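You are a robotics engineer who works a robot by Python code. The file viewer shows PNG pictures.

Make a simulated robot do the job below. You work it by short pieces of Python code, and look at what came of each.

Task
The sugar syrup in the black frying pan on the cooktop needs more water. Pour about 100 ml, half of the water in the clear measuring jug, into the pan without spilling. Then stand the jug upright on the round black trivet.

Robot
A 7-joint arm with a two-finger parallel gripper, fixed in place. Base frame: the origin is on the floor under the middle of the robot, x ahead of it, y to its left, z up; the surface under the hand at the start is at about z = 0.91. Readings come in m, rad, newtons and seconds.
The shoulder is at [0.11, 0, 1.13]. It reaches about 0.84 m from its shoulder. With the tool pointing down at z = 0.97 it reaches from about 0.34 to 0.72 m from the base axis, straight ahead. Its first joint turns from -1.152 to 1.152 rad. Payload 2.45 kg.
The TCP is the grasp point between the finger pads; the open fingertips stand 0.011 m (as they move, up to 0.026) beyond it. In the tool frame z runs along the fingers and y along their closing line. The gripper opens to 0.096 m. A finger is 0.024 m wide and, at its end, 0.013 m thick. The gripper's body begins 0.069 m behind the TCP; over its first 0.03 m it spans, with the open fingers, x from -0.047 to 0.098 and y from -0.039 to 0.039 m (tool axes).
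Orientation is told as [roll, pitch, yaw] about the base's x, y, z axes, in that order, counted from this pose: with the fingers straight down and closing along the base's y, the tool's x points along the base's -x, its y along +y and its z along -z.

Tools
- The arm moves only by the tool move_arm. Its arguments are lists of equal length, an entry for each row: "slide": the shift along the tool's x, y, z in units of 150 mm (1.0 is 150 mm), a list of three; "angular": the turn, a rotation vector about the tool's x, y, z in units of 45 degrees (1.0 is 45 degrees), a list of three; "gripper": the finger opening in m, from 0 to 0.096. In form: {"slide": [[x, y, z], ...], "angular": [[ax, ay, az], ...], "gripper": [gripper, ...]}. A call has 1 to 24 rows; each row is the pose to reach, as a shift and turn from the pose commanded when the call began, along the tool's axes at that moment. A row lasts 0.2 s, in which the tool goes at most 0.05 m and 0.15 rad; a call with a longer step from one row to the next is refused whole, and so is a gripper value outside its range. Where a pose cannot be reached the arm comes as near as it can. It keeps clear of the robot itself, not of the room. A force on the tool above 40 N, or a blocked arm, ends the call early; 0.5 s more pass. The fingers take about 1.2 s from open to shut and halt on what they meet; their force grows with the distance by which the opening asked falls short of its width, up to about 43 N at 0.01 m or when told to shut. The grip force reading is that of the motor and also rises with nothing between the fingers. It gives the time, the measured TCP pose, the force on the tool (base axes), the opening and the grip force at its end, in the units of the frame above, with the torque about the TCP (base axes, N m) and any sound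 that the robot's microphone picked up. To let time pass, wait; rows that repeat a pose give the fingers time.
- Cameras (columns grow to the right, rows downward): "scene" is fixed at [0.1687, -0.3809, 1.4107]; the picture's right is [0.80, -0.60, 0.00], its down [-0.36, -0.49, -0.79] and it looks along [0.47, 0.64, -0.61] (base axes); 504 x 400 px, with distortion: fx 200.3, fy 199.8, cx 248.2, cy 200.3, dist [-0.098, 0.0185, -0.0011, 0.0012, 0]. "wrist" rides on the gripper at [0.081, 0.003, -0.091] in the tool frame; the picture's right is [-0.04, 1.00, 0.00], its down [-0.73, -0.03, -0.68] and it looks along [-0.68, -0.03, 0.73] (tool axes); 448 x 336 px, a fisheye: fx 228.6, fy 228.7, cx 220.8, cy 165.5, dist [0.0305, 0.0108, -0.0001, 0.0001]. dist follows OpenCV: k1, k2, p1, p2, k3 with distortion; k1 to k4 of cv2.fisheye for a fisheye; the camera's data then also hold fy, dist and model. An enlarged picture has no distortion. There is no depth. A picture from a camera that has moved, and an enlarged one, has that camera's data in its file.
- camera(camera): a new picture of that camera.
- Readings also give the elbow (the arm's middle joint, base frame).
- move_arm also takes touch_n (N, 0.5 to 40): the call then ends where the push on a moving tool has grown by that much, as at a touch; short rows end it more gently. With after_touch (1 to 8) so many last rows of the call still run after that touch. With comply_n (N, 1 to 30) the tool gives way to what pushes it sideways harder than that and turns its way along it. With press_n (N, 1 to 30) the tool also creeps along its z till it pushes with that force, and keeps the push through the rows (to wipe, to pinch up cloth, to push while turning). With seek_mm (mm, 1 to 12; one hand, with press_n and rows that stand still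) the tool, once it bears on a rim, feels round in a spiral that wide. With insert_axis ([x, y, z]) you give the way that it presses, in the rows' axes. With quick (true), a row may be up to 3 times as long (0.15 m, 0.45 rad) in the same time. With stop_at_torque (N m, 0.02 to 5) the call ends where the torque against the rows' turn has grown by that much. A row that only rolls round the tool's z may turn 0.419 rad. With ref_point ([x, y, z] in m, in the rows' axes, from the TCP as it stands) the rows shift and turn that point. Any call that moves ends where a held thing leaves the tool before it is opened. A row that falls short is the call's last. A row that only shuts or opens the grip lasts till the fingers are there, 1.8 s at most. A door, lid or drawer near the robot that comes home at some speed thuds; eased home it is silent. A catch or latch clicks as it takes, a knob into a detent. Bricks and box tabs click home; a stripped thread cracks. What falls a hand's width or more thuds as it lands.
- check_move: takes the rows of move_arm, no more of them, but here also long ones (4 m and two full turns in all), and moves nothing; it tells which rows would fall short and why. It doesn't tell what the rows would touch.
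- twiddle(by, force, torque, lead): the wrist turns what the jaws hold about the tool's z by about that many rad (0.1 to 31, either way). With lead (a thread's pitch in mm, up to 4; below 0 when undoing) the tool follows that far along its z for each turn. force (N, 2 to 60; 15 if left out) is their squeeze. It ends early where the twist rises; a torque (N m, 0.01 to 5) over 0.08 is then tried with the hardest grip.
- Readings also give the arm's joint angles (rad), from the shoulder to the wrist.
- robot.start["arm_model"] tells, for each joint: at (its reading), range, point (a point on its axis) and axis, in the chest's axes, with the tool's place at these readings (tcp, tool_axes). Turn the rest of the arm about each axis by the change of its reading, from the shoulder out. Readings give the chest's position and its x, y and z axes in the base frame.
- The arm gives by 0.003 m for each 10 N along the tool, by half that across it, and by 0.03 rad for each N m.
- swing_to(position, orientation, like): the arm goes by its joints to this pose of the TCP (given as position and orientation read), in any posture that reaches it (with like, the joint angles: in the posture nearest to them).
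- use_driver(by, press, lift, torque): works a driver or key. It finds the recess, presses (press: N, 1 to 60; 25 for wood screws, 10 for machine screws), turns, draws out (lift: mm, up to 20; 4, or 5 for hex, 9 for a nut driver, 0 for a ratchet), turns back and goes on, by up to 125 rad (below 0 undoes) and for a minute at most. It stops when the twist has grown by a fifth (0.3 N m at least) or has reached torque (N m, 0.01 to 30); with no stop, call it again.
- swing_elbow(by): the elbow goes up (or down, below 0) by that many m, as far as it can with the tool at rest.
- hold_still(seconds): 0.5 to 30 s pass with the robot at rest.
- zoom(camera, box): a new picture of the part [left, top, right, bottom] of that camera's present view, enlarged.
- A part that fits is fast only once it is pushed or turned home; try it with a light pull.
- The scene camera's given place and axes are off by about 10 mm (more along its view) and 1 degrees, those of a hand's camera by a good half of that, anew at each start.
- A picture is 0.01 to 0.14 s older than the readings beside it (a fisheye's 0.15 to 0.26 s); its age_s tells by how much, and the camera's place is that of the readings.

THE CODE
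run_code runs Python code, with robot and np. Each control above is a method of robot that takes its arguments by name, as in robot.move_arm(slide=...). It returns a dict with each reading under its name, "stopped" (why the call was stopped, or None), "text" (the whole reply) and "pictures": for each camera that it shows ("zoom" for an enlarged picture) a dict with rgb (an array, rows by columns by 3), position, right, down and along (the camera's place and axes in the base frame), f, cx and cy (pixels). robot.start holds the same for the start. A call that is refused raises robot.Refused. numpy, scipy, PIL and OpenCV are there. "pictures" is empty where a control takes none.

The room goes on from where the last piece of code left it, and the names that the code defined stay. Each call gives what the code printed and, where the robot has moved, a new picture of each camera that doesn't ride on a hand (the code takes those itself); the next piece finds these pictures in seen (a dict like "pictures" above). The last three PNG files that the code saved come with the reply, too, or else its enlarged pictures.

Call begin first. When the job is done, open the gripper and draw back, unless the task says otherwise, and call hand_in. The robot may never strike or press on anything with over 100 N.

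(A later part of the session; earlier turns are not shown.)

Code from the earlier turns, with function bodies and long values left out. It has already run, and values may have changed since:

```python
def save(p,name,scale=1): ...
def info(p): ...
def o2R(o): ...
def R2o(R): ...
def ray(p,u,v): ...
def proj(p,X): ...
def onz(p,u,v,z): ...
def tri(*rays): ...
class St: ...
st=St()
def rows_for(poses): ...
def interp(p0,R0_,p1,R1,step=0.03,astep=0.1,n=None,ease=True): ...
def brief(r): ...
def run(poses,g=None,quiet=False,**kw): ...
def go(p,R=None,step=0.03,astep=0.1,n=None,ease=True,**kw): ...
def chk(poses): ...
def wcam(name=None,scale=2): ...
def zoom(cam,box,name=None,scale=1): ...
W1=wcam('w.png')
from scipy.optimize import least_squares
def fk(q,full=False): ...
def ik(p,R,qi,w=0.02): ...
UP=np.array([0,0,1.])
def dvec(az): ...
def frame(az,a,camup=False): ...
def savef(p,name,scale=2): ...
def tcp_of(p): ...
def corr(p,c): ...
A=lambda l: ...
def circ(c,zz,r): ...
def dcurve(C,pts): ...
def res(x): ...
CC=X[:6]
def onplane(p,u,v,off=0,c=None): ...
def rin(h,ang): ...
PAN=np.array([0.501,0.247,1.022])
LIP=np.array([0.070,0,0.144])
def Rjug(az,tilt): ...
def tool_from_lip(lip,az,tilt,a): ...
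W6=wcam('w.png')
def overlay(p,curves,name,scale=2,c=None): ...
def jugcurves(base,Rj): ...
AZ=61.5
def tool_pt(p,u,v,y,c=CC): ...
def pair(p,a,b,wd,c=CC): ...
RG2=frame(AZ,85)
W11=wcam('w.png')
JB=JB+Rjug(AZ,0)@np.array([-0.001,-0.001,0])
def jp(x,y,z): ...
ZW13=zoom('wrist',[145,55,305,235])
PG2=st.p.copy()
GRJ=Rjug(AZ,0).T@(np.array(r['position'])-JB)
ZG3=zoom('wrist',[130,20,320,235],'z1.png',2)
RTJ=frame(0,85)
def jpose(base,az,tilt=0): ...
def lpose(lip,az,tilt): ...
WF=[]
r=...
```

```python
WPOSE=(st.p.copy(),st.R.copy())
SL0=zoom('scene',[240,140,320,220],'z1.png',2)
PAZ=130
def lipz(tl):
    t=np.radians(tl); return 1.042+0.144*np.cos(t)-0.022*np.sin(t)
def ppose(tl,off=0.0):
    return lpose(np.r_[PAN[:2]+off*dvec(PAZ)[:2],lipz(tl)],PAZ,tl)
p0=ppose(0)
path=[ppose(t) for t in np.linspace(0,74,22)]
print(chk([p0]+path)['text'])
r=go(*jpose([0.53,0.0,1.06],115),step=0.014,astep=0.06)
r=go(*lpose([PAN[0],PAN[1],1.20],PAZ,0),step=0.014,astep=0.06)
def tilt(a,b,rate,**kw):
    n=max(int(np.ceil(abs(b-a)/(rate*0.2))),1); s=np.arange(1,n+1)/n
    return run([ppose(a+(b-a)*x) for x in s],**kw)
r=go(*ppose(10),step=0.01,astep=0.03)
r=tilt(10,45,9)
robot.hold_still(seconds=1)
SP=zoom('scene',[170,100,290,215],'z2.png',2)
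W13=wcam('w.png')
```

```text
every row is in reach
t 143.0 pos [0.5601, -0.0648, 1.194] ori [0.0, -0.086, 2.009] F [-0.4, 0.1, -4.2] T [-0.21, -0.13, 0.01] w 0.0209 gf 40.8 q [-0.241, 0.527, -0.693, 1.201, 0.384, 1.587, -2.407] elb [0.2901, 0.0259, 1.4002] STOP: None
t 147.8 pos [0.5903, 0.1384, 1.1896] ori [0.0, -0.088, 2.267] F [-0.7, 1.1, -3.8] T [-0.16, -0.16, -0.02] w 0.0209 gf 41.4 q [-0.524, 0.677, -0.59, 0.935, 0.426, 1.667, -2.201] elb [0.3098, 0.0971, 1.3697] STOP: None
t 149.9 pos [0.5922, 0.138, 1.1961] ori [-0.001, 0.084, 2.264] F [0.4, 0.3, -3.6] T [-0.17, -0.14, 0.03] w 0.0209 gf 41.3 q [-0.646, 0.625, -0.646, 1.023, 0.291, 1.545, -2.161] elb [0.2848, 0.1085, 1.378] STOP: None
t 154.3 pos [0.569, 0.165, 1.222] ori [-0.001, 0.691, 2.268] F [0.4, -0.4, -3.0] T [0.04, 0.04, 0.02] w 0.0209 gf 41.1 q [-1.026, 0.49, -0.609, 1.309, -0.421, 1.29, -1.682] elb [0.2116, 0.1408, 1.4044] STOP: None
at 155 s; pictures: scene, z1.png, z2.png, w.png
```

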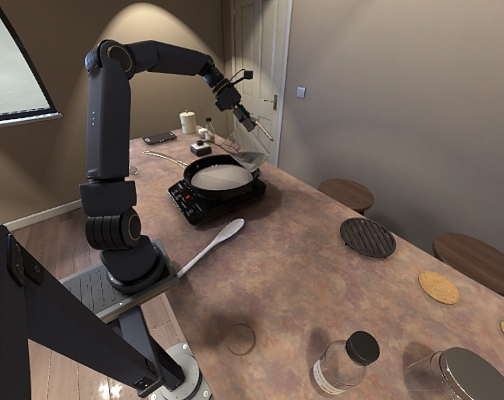

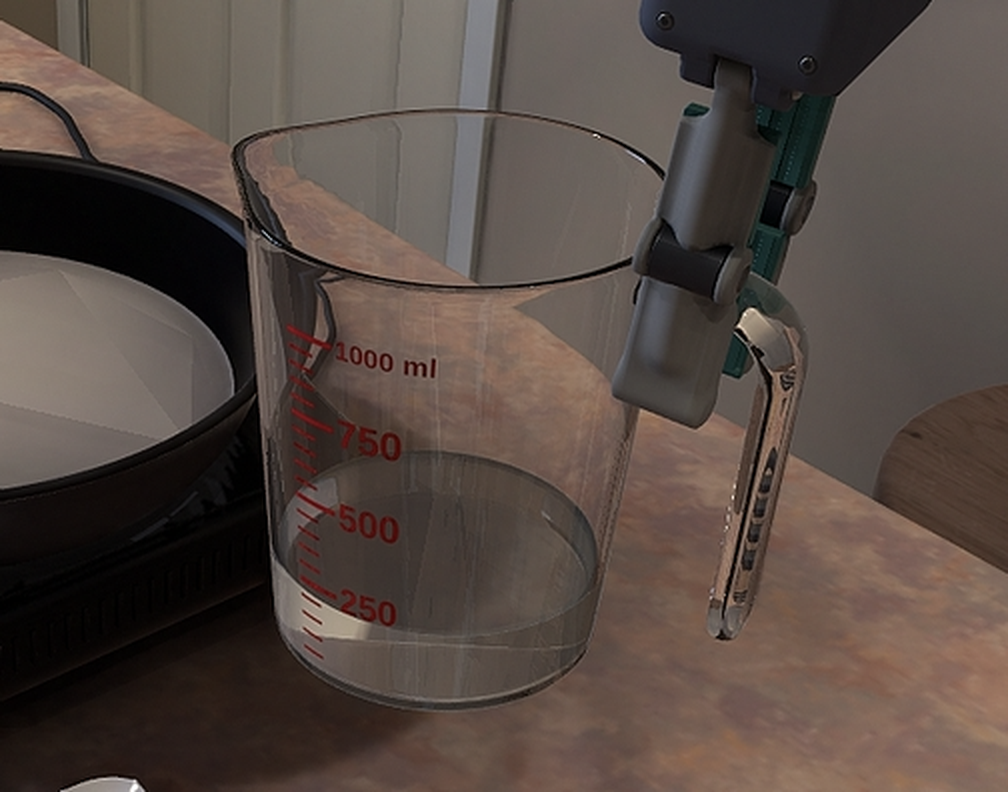

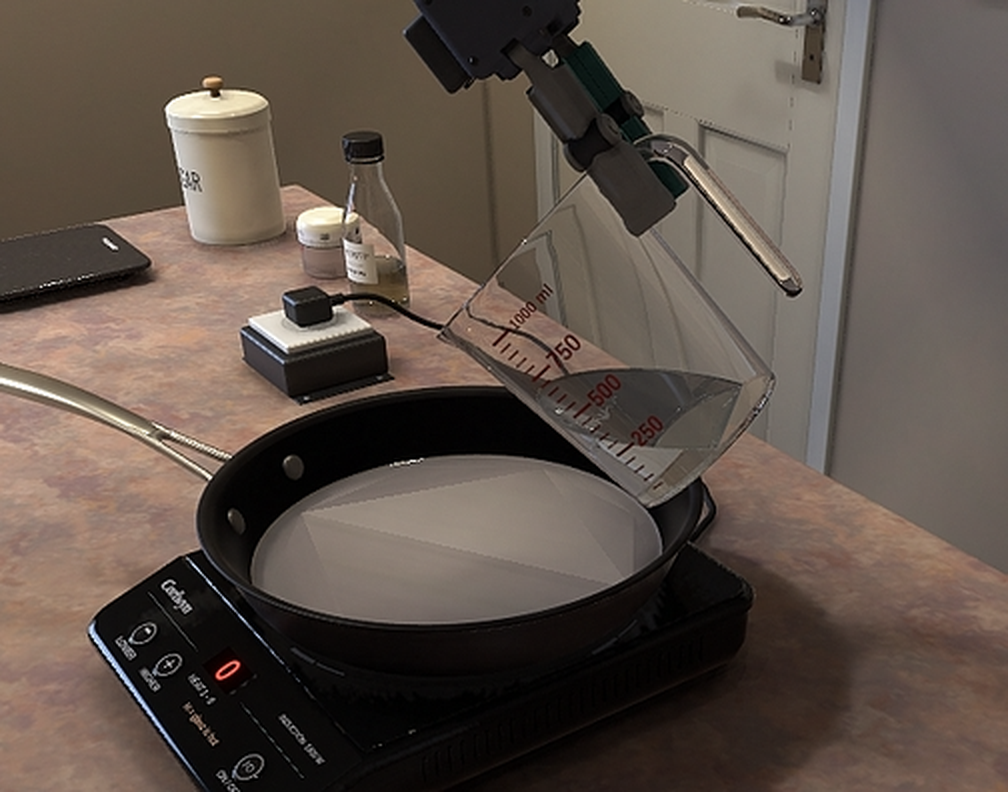

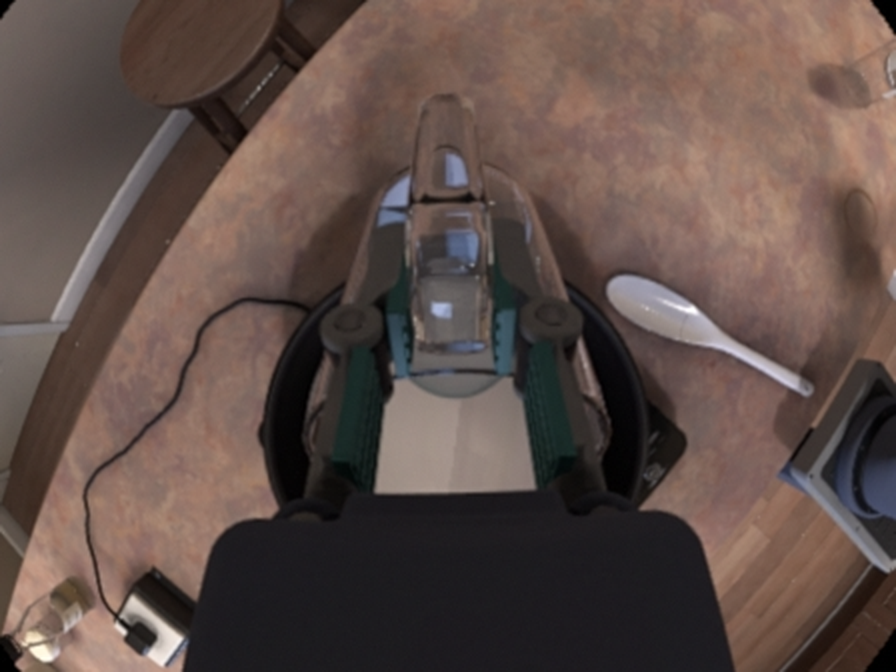

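```python
def lipz(tl):
    t=np.radians(tl); return 1.036+0.144*np.cos(t)-0.022*np.sin(t)
def ppose(tl,off=0.022):
    return lpose(np.r_[PAN[:2]+off*dvec(PAZ)[:2],lipz(tl)],PAZ,tl)
print(chk([ppose(t) for t in np.linspace(45,74,20)])['text'])
r=go(*ppose(46),n=6)
r=tilt(46,55,4)
robot.hold_still(seconds=1)
r=robot.hold_still(seconds=15); print(r['mean force'],r['orientation'],np.degrees(r['orientation'][1]+0.091))
SP=zoom('scene',[180,110,280,205],'z2.png',2)
W13=wcam('w.png')
```

```text
every row is in reach
t 156.9 pos [0.5543, 0.1832, 1.2165] ori [0.004, 0.714, 2.273] F [0.4, 0.2, -3.3] T [0.04, 0.02, 0.0] w 0.0209 gf 40.8 q [-0.949, 0.457, -0.387, 1.33, -0.557, 1.349, -1.552] elb [0.2158, 0.1299, 1.4086] STOP: None
t 159.6 pos [0.544, 0.1949, 1.212] ori [-0.007, 0.874, 2.266] F [0.2, 0.9, -3.2] T [0.07, 0.07, 0.0] w 0.0209 gf 41.4 q [-0.937, 0.459, -0.236, 1.407, -0.787, 1.386, -1.349] elb [0.2146, 0.1314, 1.4075] STOP: None
[0.06, -0.02, -3.49] [-0.004, 0.871, 2.266] 55.11853989158519
at 176 s; pictures: scene, z2.png, w.png
```

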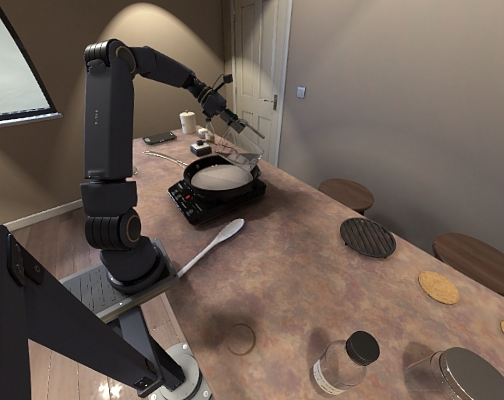

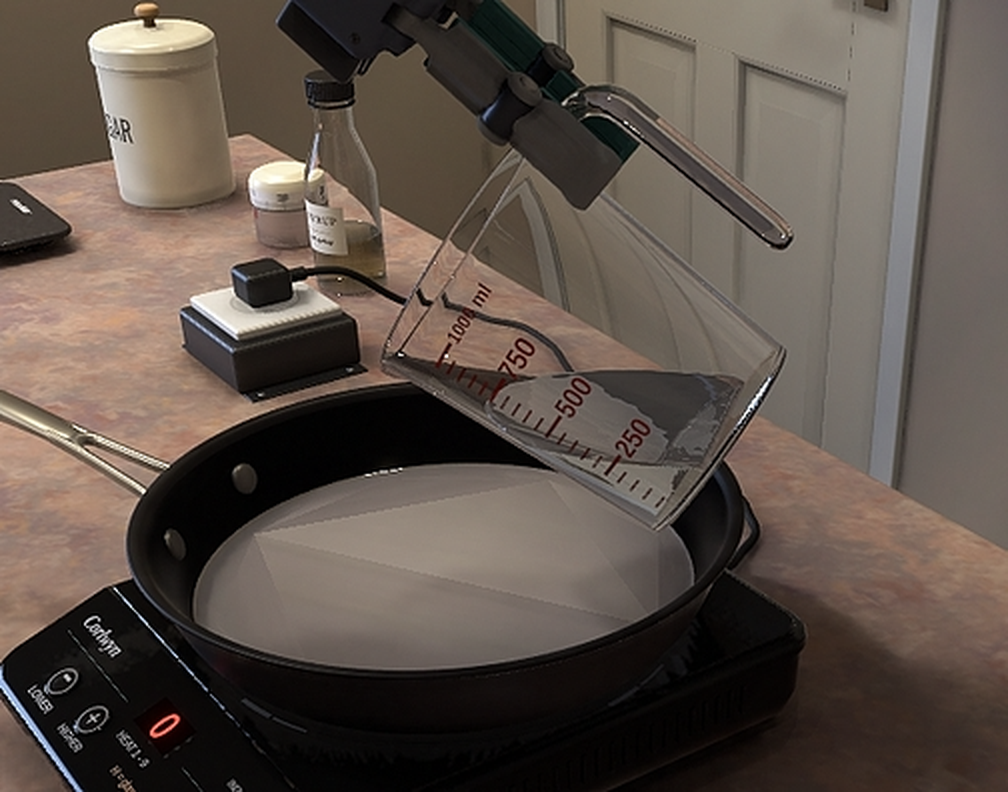

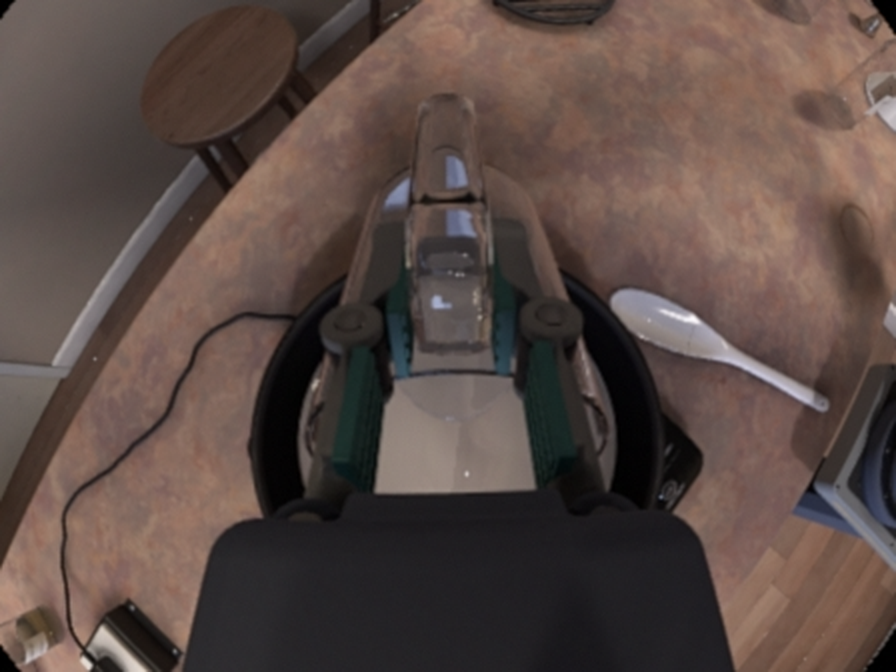

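```python
r=tilt(55,66,4)
SP=zoom('scene',[180,110,280,205],'z1.png',2)
r=robot.hold_still(seconds=1.0); print(r['mean force'])
SP=zoom('scene',[180,110,280,205],'z2.png',2)
r=robot.hold_still(seconds=2.0); print(r['mean force'])
r=robot.hold_still(seconds=8); print(r['mean force'],r['orientation'],np.degrees(r['orientation'][1]+0.091))
SP=zoom('scene',[180,110,280,205],'z3.png',2)
```

```text
t 178.9 pos [0.5287, 0.2121, 1.1998] ori [-0.003, 1.064, 2.265] F [-0.7, -0.3, -3.4] T [0.11, 0.1, -0.02] w 0.0209 gf 41.2 q [-0.948, 0.511, -0.101, 1.47, -0.998, 1.492, -1.147] elb [0.219, 0.1459, 1.3963] STOP: None
[-0.13, -0.06, -3.1]
[0.12, -0.02, -3.08]
[0.1, -0.04, -3.04] [-0.003, 1.064, 2.265] 66.17662533761009
at 192 s; pictures: scene, z1.png, z2.png, z3.png
```

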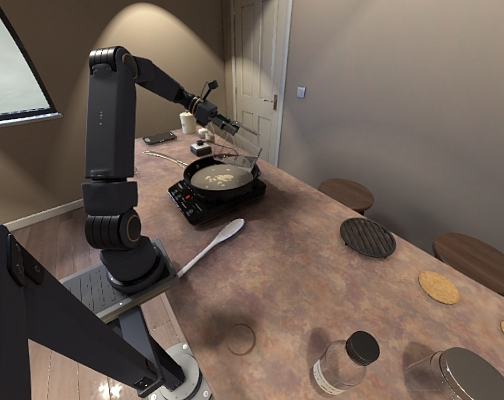

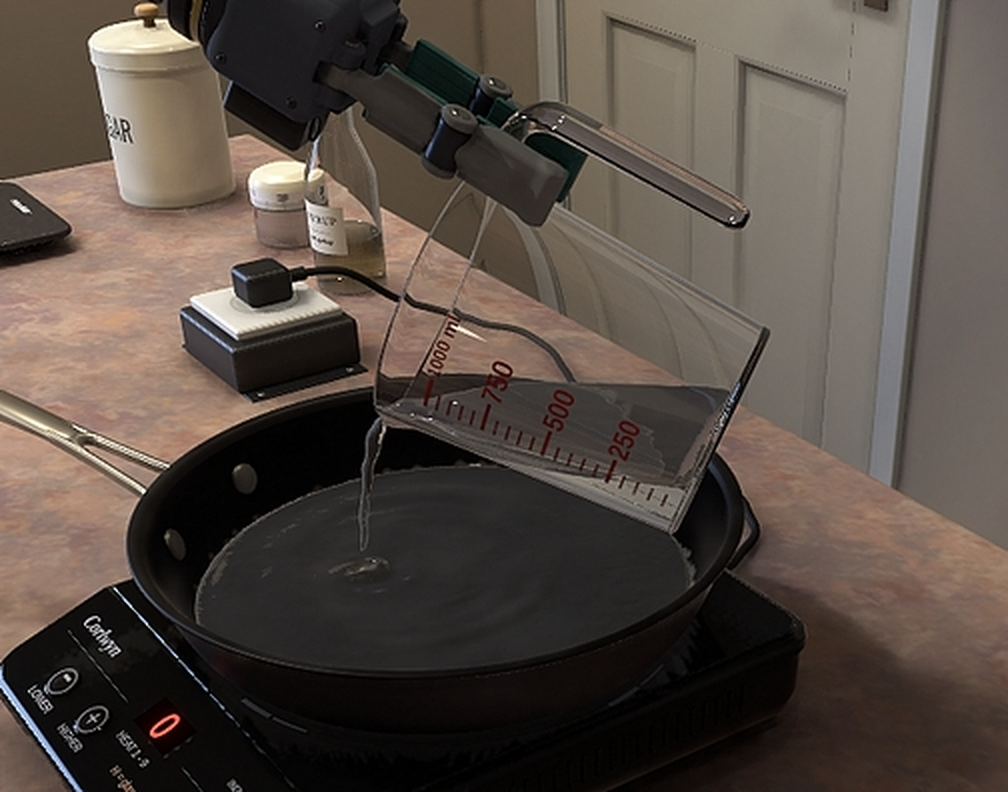

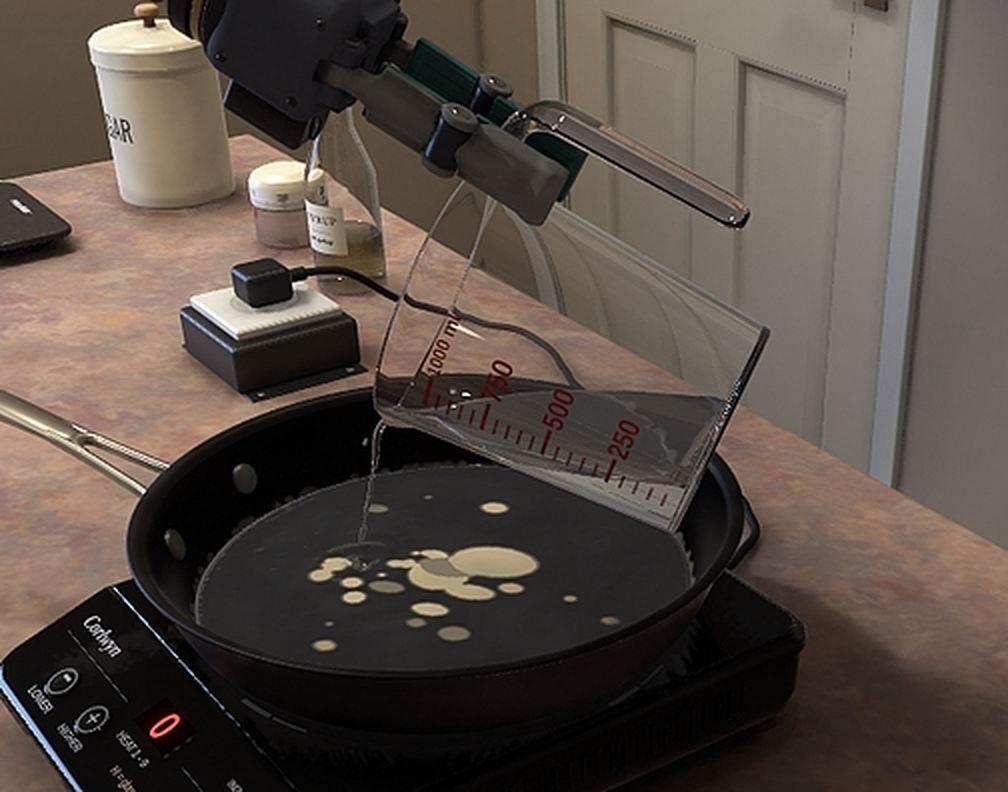

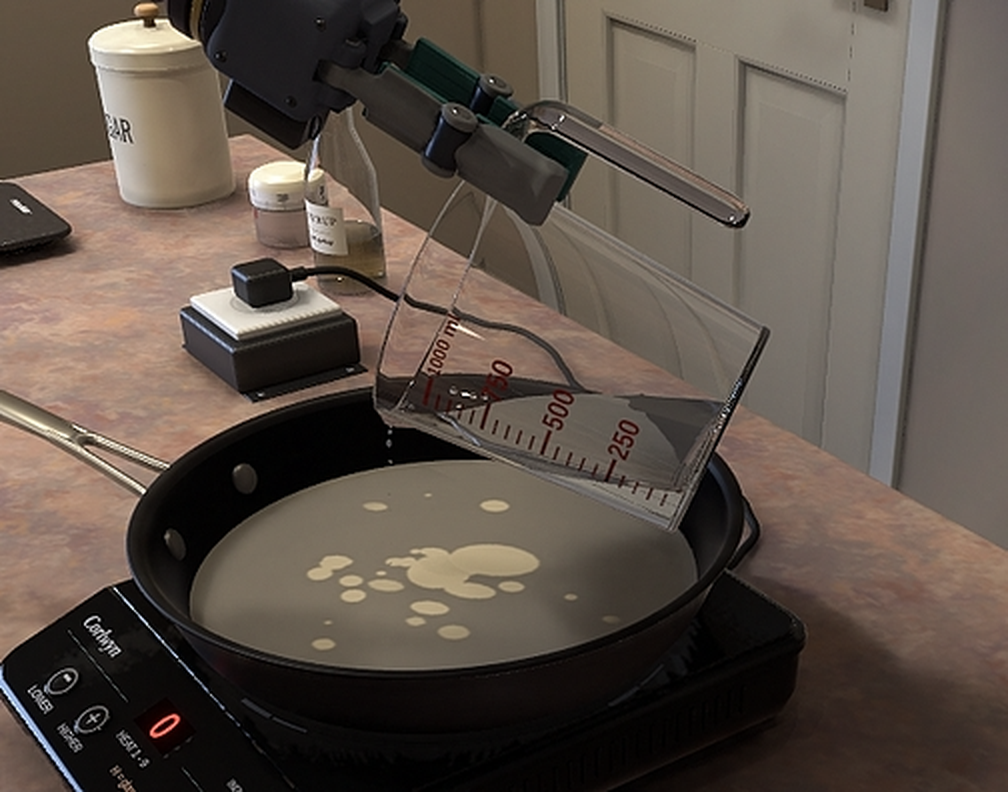

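```python
r=tilt(66,69,4)
SP=zoom('scene',[180,110,280,205],'z1.png',2)
r=robot.hold_still(seconds=4.0); print(r['mean force'])
r=tilt(69,62,8)
robot.hold_still(seconds=1.0)
for i in range(2):
    r=robot.hold_still(seconds=20); print(r['mean force'],r['orientation'],np.degrees(r['orientation'][1]+0.091))
SP=zoom('scene',[180,110,280,205],'z3.png',2)
```

```text
t 195.3 pos [0.5258, 0.2176, 1.1973] ori [-0.002, 1.116, 2.263] F [-0.1, -0.3, -3.4] T [0.1, 0.11, -0.01] w 0.0209 gf 41.1 q [-0.944, 0.534, -0.063, 1.478, -1.051, 1.527, -1.098] elb [0.222, 0.148, 1.394] STOP: None
[0.13, 0.01, -2.81]
t 201.7 pos [0.5348, 0.2057, 1.2048] ori [-0.002, 0.999, 2.264] F [0.0, -0.2, -2.6] T [0.06, 0.1, -0.01] w 0.0209 gf 40.3 q [-0.876, 0.483, -0.045, 1.452, -0.969, 1.478, -1.194] elb [0.2215, 0.1337, 1.4022] STOP: None
[-0.01, 0.01, -2.79] [-0.003, 0.998, 2.265] 62.39510388974665
[0.01, 0.06, -2.71] [-0.003, 0.998, 2.265] 62.39510388974665
at 243 s; pictures: scene, z1.png, z3.png
```

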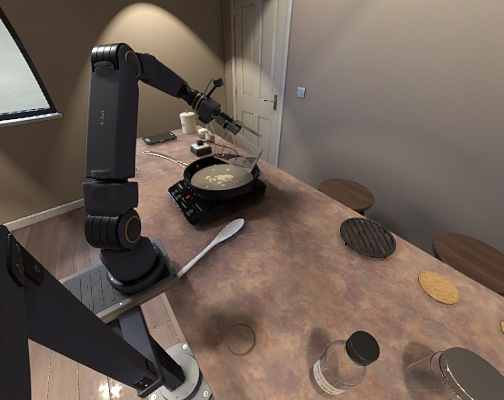

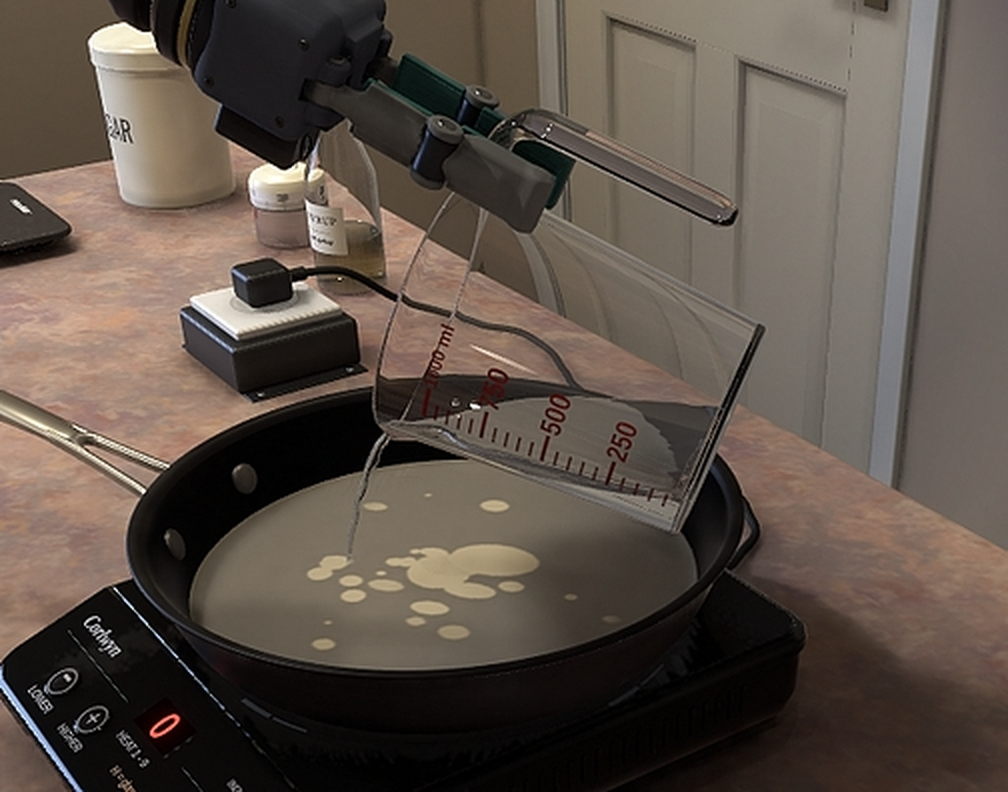

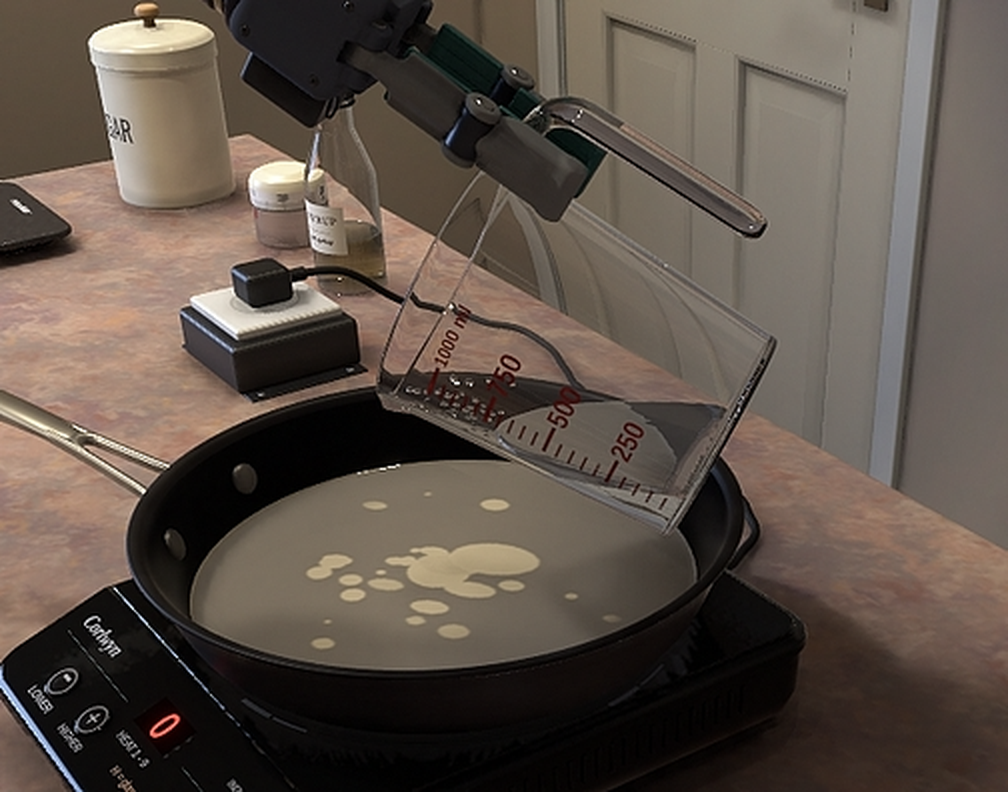

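```python
r=tilt(62,67,4,quiet=True)
r=tilt(67,70.9,3)
SP=zoom('scene',[180,110,280,205],'z1.png',2)
r=robot.hold_still(seconds=4.0); print(r['mean force'],np.degrees(r['orientation'][1]+0.091))
r=tilt(70.9,60,8)
robot.hold_still(seconds=1.0)
for i in range(3):
    r=robot.hold_still(seconds=20); print(r['mean force'])
SP=zoom('scene',[180,110,280,205],'z3.png',2)
```

```text
t 246.3 pos [0.5215, 0.2194, 1.1926] ori [0.001, 1.148, 2.272] F [-0.3, 0.1, -3.7] T [0.08, 0.08, -0.01] w 0.0209 gf 41.3 q [-0.96, 0.545, -0.066, 1.497, -1.073, 1.538, -1.068] elb [0.2202, 0.1578, 1.3908] STOP: None
[0.02, 0.15, -2.52] 70.98947081670899
t 253.0 pos [0.5368, 0.2026, 1.2064] ori [0.002, 0.958, 2.269] F [-0.2, 0.5, -2.7] T [0.06, 0.07, 0.03] w 0.0209 gf 40.8 q [-0.85, 0.473, -0.037, 1.438, -0.937, 1.466, -1.229] elb [0.2264, 0.1276, 1.4041] STOP: None
[-0.01, 0.01, -2.58]
[-0.09, 0.01, -2.58]
[0.02, -0.03, -2.58]
at 314 s; pictures: scene, z1.png, z3.png
```

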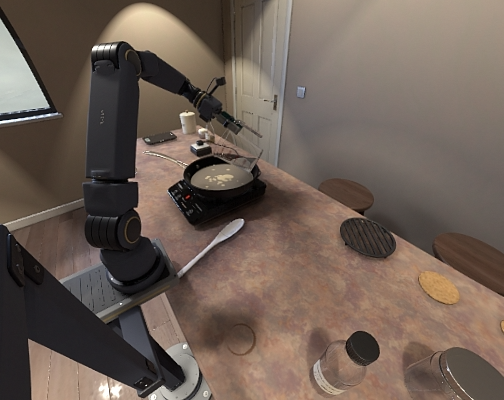

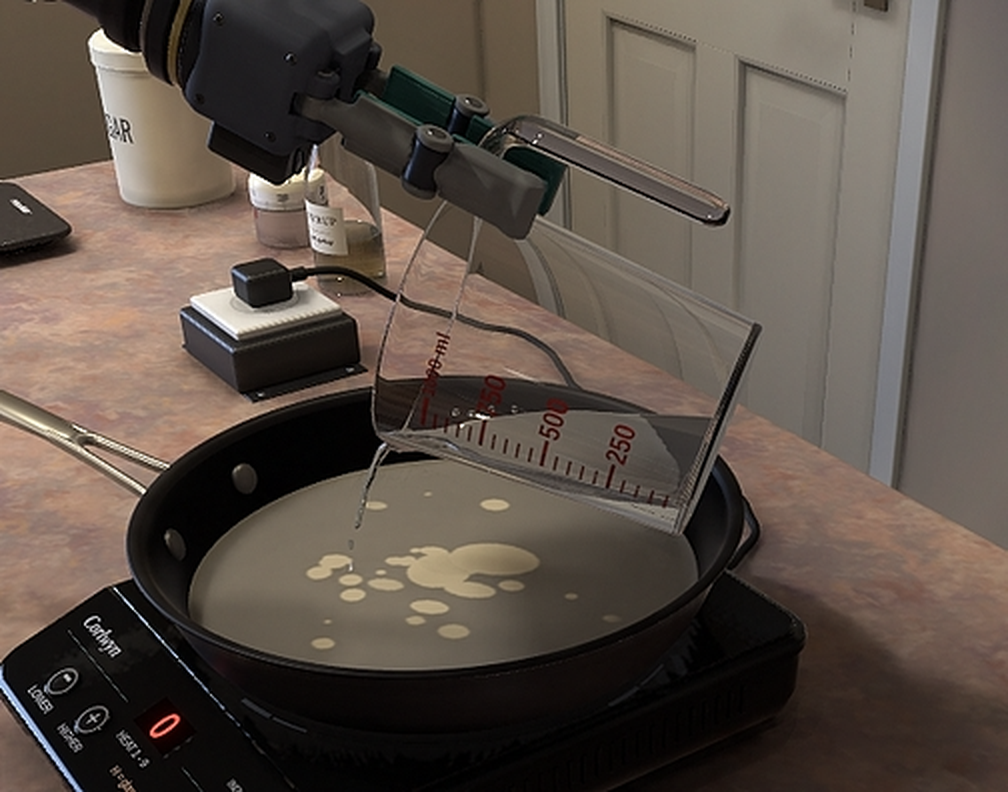

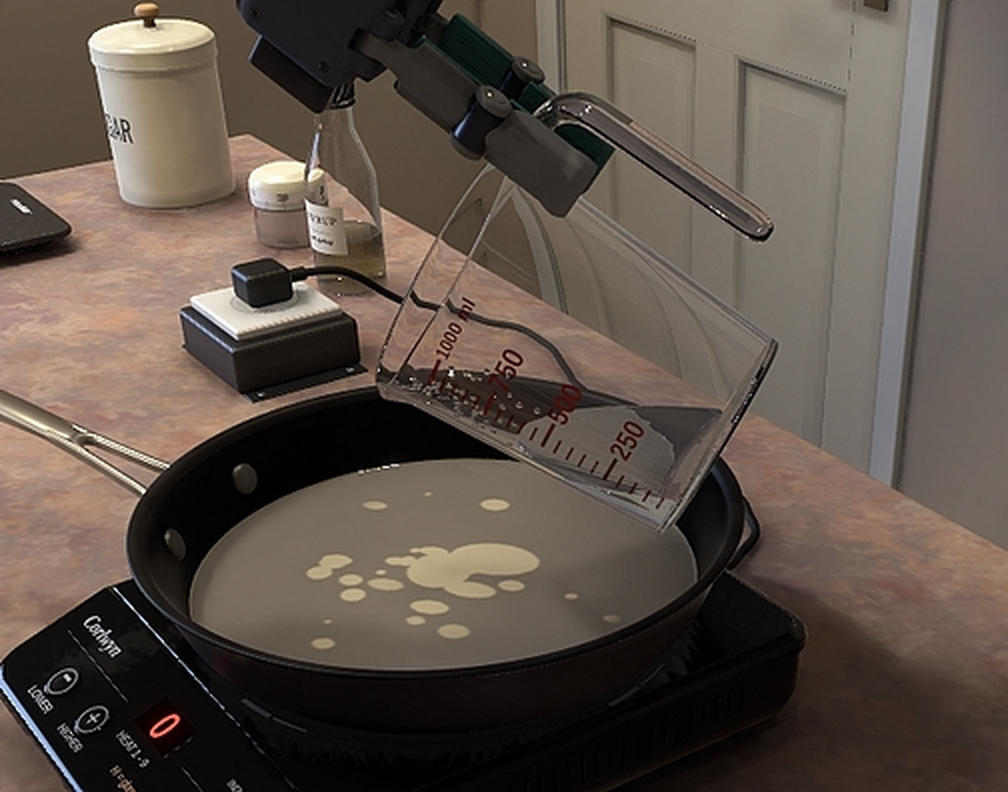

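```python
def lipz(tl):
    t=np.radians(tl); return 1.055+0.144*np.cos(t)-0.022*np.sin(t)
r=go(*ppose(57),n=6)
r=tilt(57,5,10)
r=go(*ppose(0),n=5)
r=go(*jpose([0.53,0.0,1.06],115),step=0.014,astep=0.06)
r=go(*WPOSE,step=0.012,astep=0.05)
robot.hold_still(seconds=2)
for i in range(2):
    r=robot.hold_still(seconds=20); print(r['mean force'])
SL1=zoom('scene',[240,140,320,220],'z1.png',2)
SL2=zoom('scene',[250,180,295,216],'z2.png',2)
ST=zoom('scene',[330,205,410,270],'z3.png',2)
```

```text
t 315.5 pos [0.5412, 0.1973, 1.2284] ori [0.004, 0.913, 2.269] F [-0.3, 0.4, -1.8] T [0.04, 0.05, 0.01] w 0.0209 gf 40.7 q [-0.819, 0.45, -0.031, 1.377, -0.899, 1.487, -1.314] elb [0.2218, 0.1188, 1.4069] STOP: None
t 321.6 pos [0.5783, 0.1562, 1.1983] ori [-0.003, -0.003, 2.266] F [-0.4, 1.0, -1.8] T [-0.12, -0.14, 0.02] w 0.0209 gf 40.6 q [-0.244, 0.567, 0.138, 1.012, -0.07, 1.566, -1.906] elb [0.2997, 0.0531, 1.387] STOP: None
t 323.0 pos [0.5768, 0.1541, 1.1895] ori [0.003, -0.083, 2.27] F [0.4, -0.1, -2.7] T [-0.16, -0.12, -0.01] w 0.0209 gf 41.1 q [-0.204, 0.592, 0.159, 1.002, -0.01, 1.587, -1.932] elb [0.3086, 0.0455, 1.3807] STOP: None
t 327.9 pos [0.5597, -0.0641, 1.1922] ori [0.001, -0.088, 2.013] F [-0.7, -0.4, -2.2] T [-0.13, -0.05, 0.0] w 0.0209 gf 41.1 q [0.209, 0.454, 0.052, 1.203, 0.049, 1.538, -2.176] elb [0.2728, -0.0296, 1.4085] STOP: None
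t 329.4 pos [0.5444, -0.0968, 1.1646] ori [0.002, -0.083, 1.923] F [-0.1, 0.5, -2.9] T [-0.14, -0.06, -0.04] w 0.0209 gf 40.8 q [0.269, 0.424, 0.023, 1.347, 0.059, 1.419, -2.18] elb [0.2621, -0.0418, 1.4103] STOP: None
[-0.04, 0.0, -2.54]
[-0.02, -0.02, -2.51]
at 371 s; pictures: scene, z1.png, z2.png, z3.png
```

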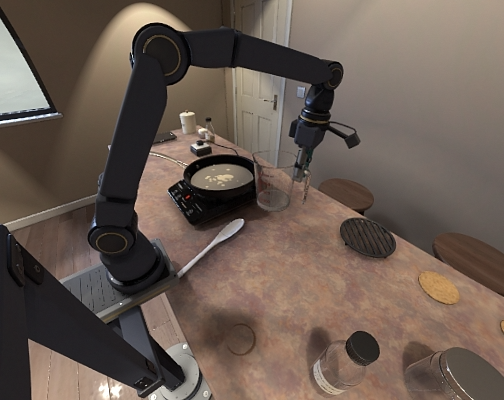

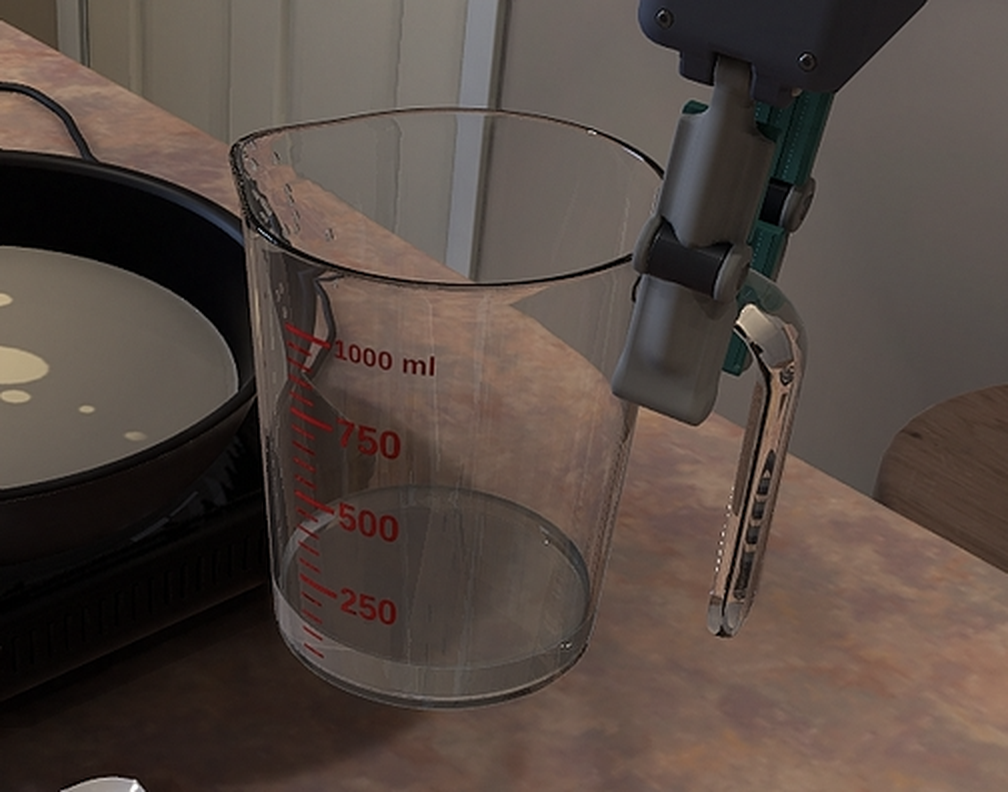

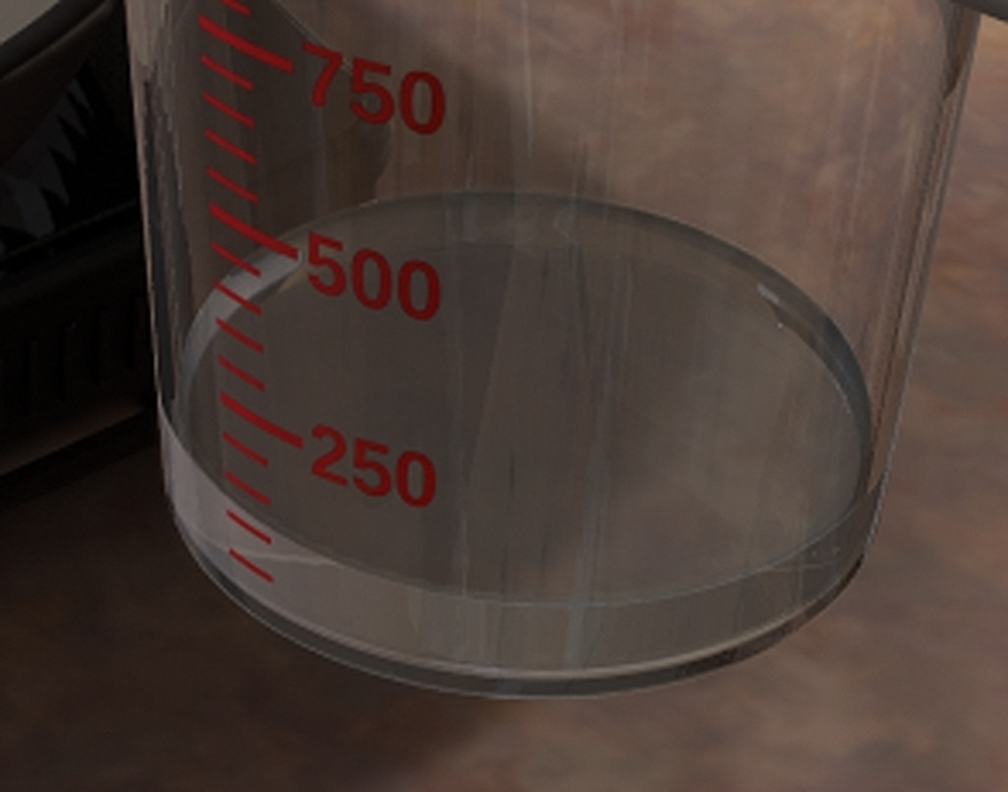

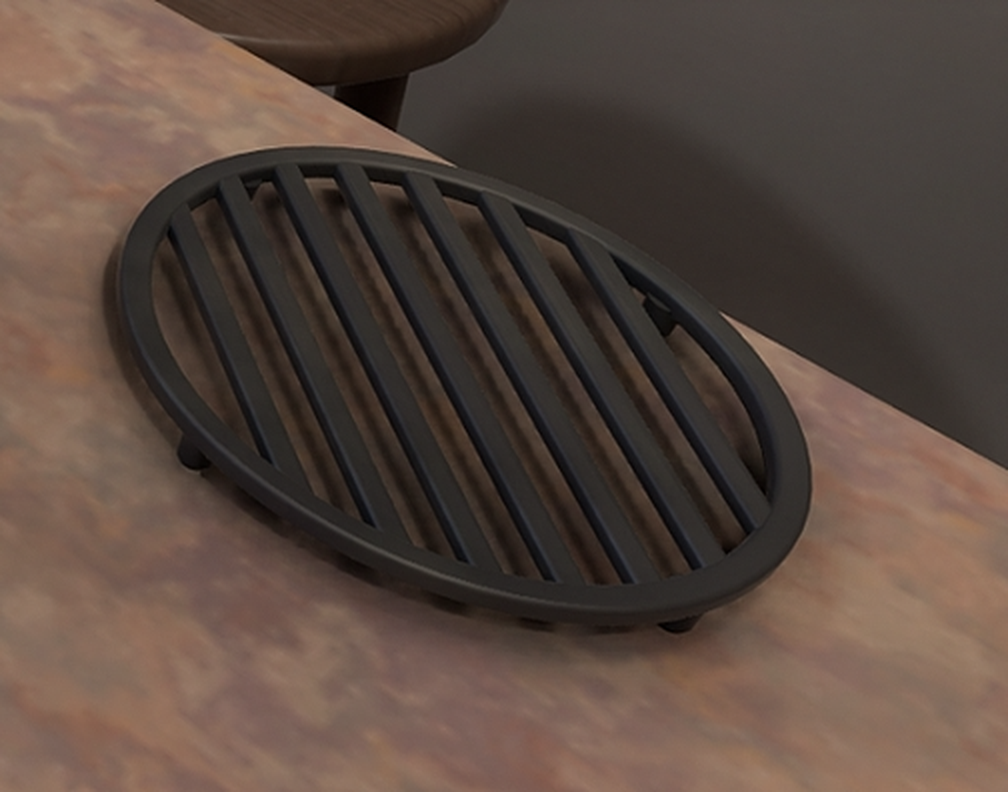

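```python
tS=A([(120,270),(150,200),(220,157),(320,146),(450,168),(600,235),(720,315),(790,410),(811,490),(780,565),(700,605),(600,613),(450,588),(300,520),(180,420),(130,335)])
tW11=A([(41,322),(65,294),(110,303),(150,328),(175,375),(155,399),(110,392),(65,362)])
tW6=A([(45,275),(70,246),(115,255),(160,283),(179,322),(150,350),(105,342),(62,312)])
tW1=A([(313,467),(330,435),(375,424),(420,440),(443,475)])
for zz in (0.92,0.93,0.94):
    out=[]
    for p,pts in((ST,tS),(corr(W11,CC),tW11),(corr(W6,CC),tW6),(corr(W1,CC),tW1)):
        P=np.array([onz(p,u,v,zz) for u,v in pts])
        ss=least_squares(lambda c:np.hypot(P[:,0]-c[0],P[:,1]-c[1])-c[2],[0.72,-0.25,0.08]); out.append(ss.x)
    print(zz,out)
for az in (-10,10,25):
    print(az,chk([jpose([0.72,-0.255,1.0],az),jpose([0.72,-0.255,0.92],az)])['text'])
r=go(*jpose([0.60,-0.20,1.03],10),step=0.014,astep=0.08)
robot.hold_still(seconds=1)
W14=wcam('w.png')
```

```text
0.92 [array([ 0.754 , -0.2645,  0.0902]), array([ 0.751 , -0.2653,  0.0922]), array([ 0.7532, -0.2664,  0.0929]), array([ 0.7465, -0.2667,  0.0885])]
0.93 [array([ 0.7421, -0.2669,  0.0883]), array([ 0.7326, -0.2686,  0.0888]), array([ 0.7361, -0.2693,  0.0897]), array([ 0.737 , -0.264 ,  0.0866])]
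0.94 [array([ 0.7301, -0.2693,  0.0865]), array([ 0.7142, -0.2718,  0.0854]), array([ 0.7189, -0.2722,  0.0866]), array([ 0.7274, -0.2614,  0.0846])]
-10 every row is in reach
10 would fall short: row 1 (row 1: the arm is stretched; short by 0.005 m and 0.035 rad; another posture of the arm reaches the last pose)
25 would fall short: row 1, 2 (row 1: the arm is stretched; short by 0.031 m and 0.209 rad; another posture of the arm reaches the last pose)
t 378.6 pos [0.5293, -0.2138, 1.1645] ori [0.002, -0.084, 0.177] F [0.2, -0.5, -2.1] T [-0.03, 0.17, -0.02] w 0.0209 gf 40.7 q [0.279, 0.44, -0.319, 1.346, 0.199, 1.319, -0.787] elb [0.2648, -0.0509, 1.4094] STOP: None
at 380 s; pictures: scene, w.png
```

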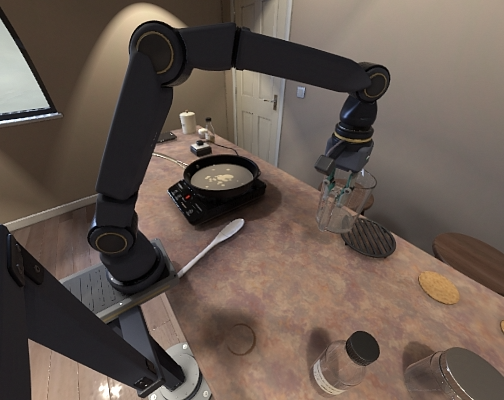

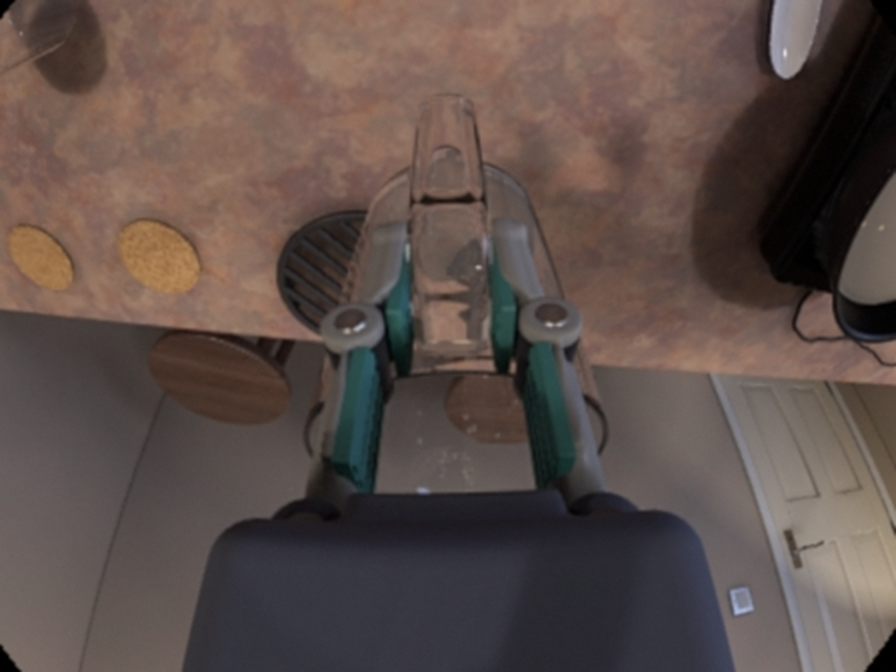

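```python
SAZ=-22
TB=np.array([0.728,-0.263,0.928])
for dz in (0.05,0.035,0.02,0,-0.01):
    print(dz,chk([jpose(TB+UP*dz,SAZ)])['text'])
r=go(*jpose([0.66,-0.236,0.985],SAZ),step=0.014,astep=0.07)
r=go(*jpose(TB+np.array([-0.004,0.002,0.032]),SAZ),step=0.01)
robot.hold_still(seconds=1)
W15=wcam('w.png')
ST2=zoom('scene',[320,170,420,270],'z1.png',2)
ZW15=zoom('wrist',[120,20,330,220])
tc=np.array([0.738,-0.267]); 
overlay(ZW15,[('red',circ(tc,0.928,0.088)[::8]),('cyan',circ(TB[:2],0.928,0.048)[::8])],'z2.png',2,CC)
```

```text
0.05 every row is in reach
0.035 every row is in reach
0.02 every row is in reach
0 every row is in reach
-0.01 every row is in reach
t 382.5 pos [0.5918, -0.2109, 1.1192] ori [0.002, -0.085, -0.384] F [-0.7, 0.4, -2.6] T [0.08, 0.14, -0.04] w 0.0209 gf 40.3 q [0.185, 0.653, -0.405, 1.175, 0.265, 1.278, -0.187] elb [0.3191, -0.0523, 1.3692] STOP: None
t 384.9 pos [0.6562, -0.2365, 1.0924] ori [0.003, -0.084, -0.381] F [-0.3, 0.0, -2.9] T [0.05, 0.17, 0.02] w 0.0209 gf 40.5 q [0.29, 0.965, -0.367, 0.672, 0.311, 1.456, -0.133] elb [0.3734, -0.0884, 1.2911] STOP: None
at 386 s; pictures: scene, w.png, z1.png, z2.png
```

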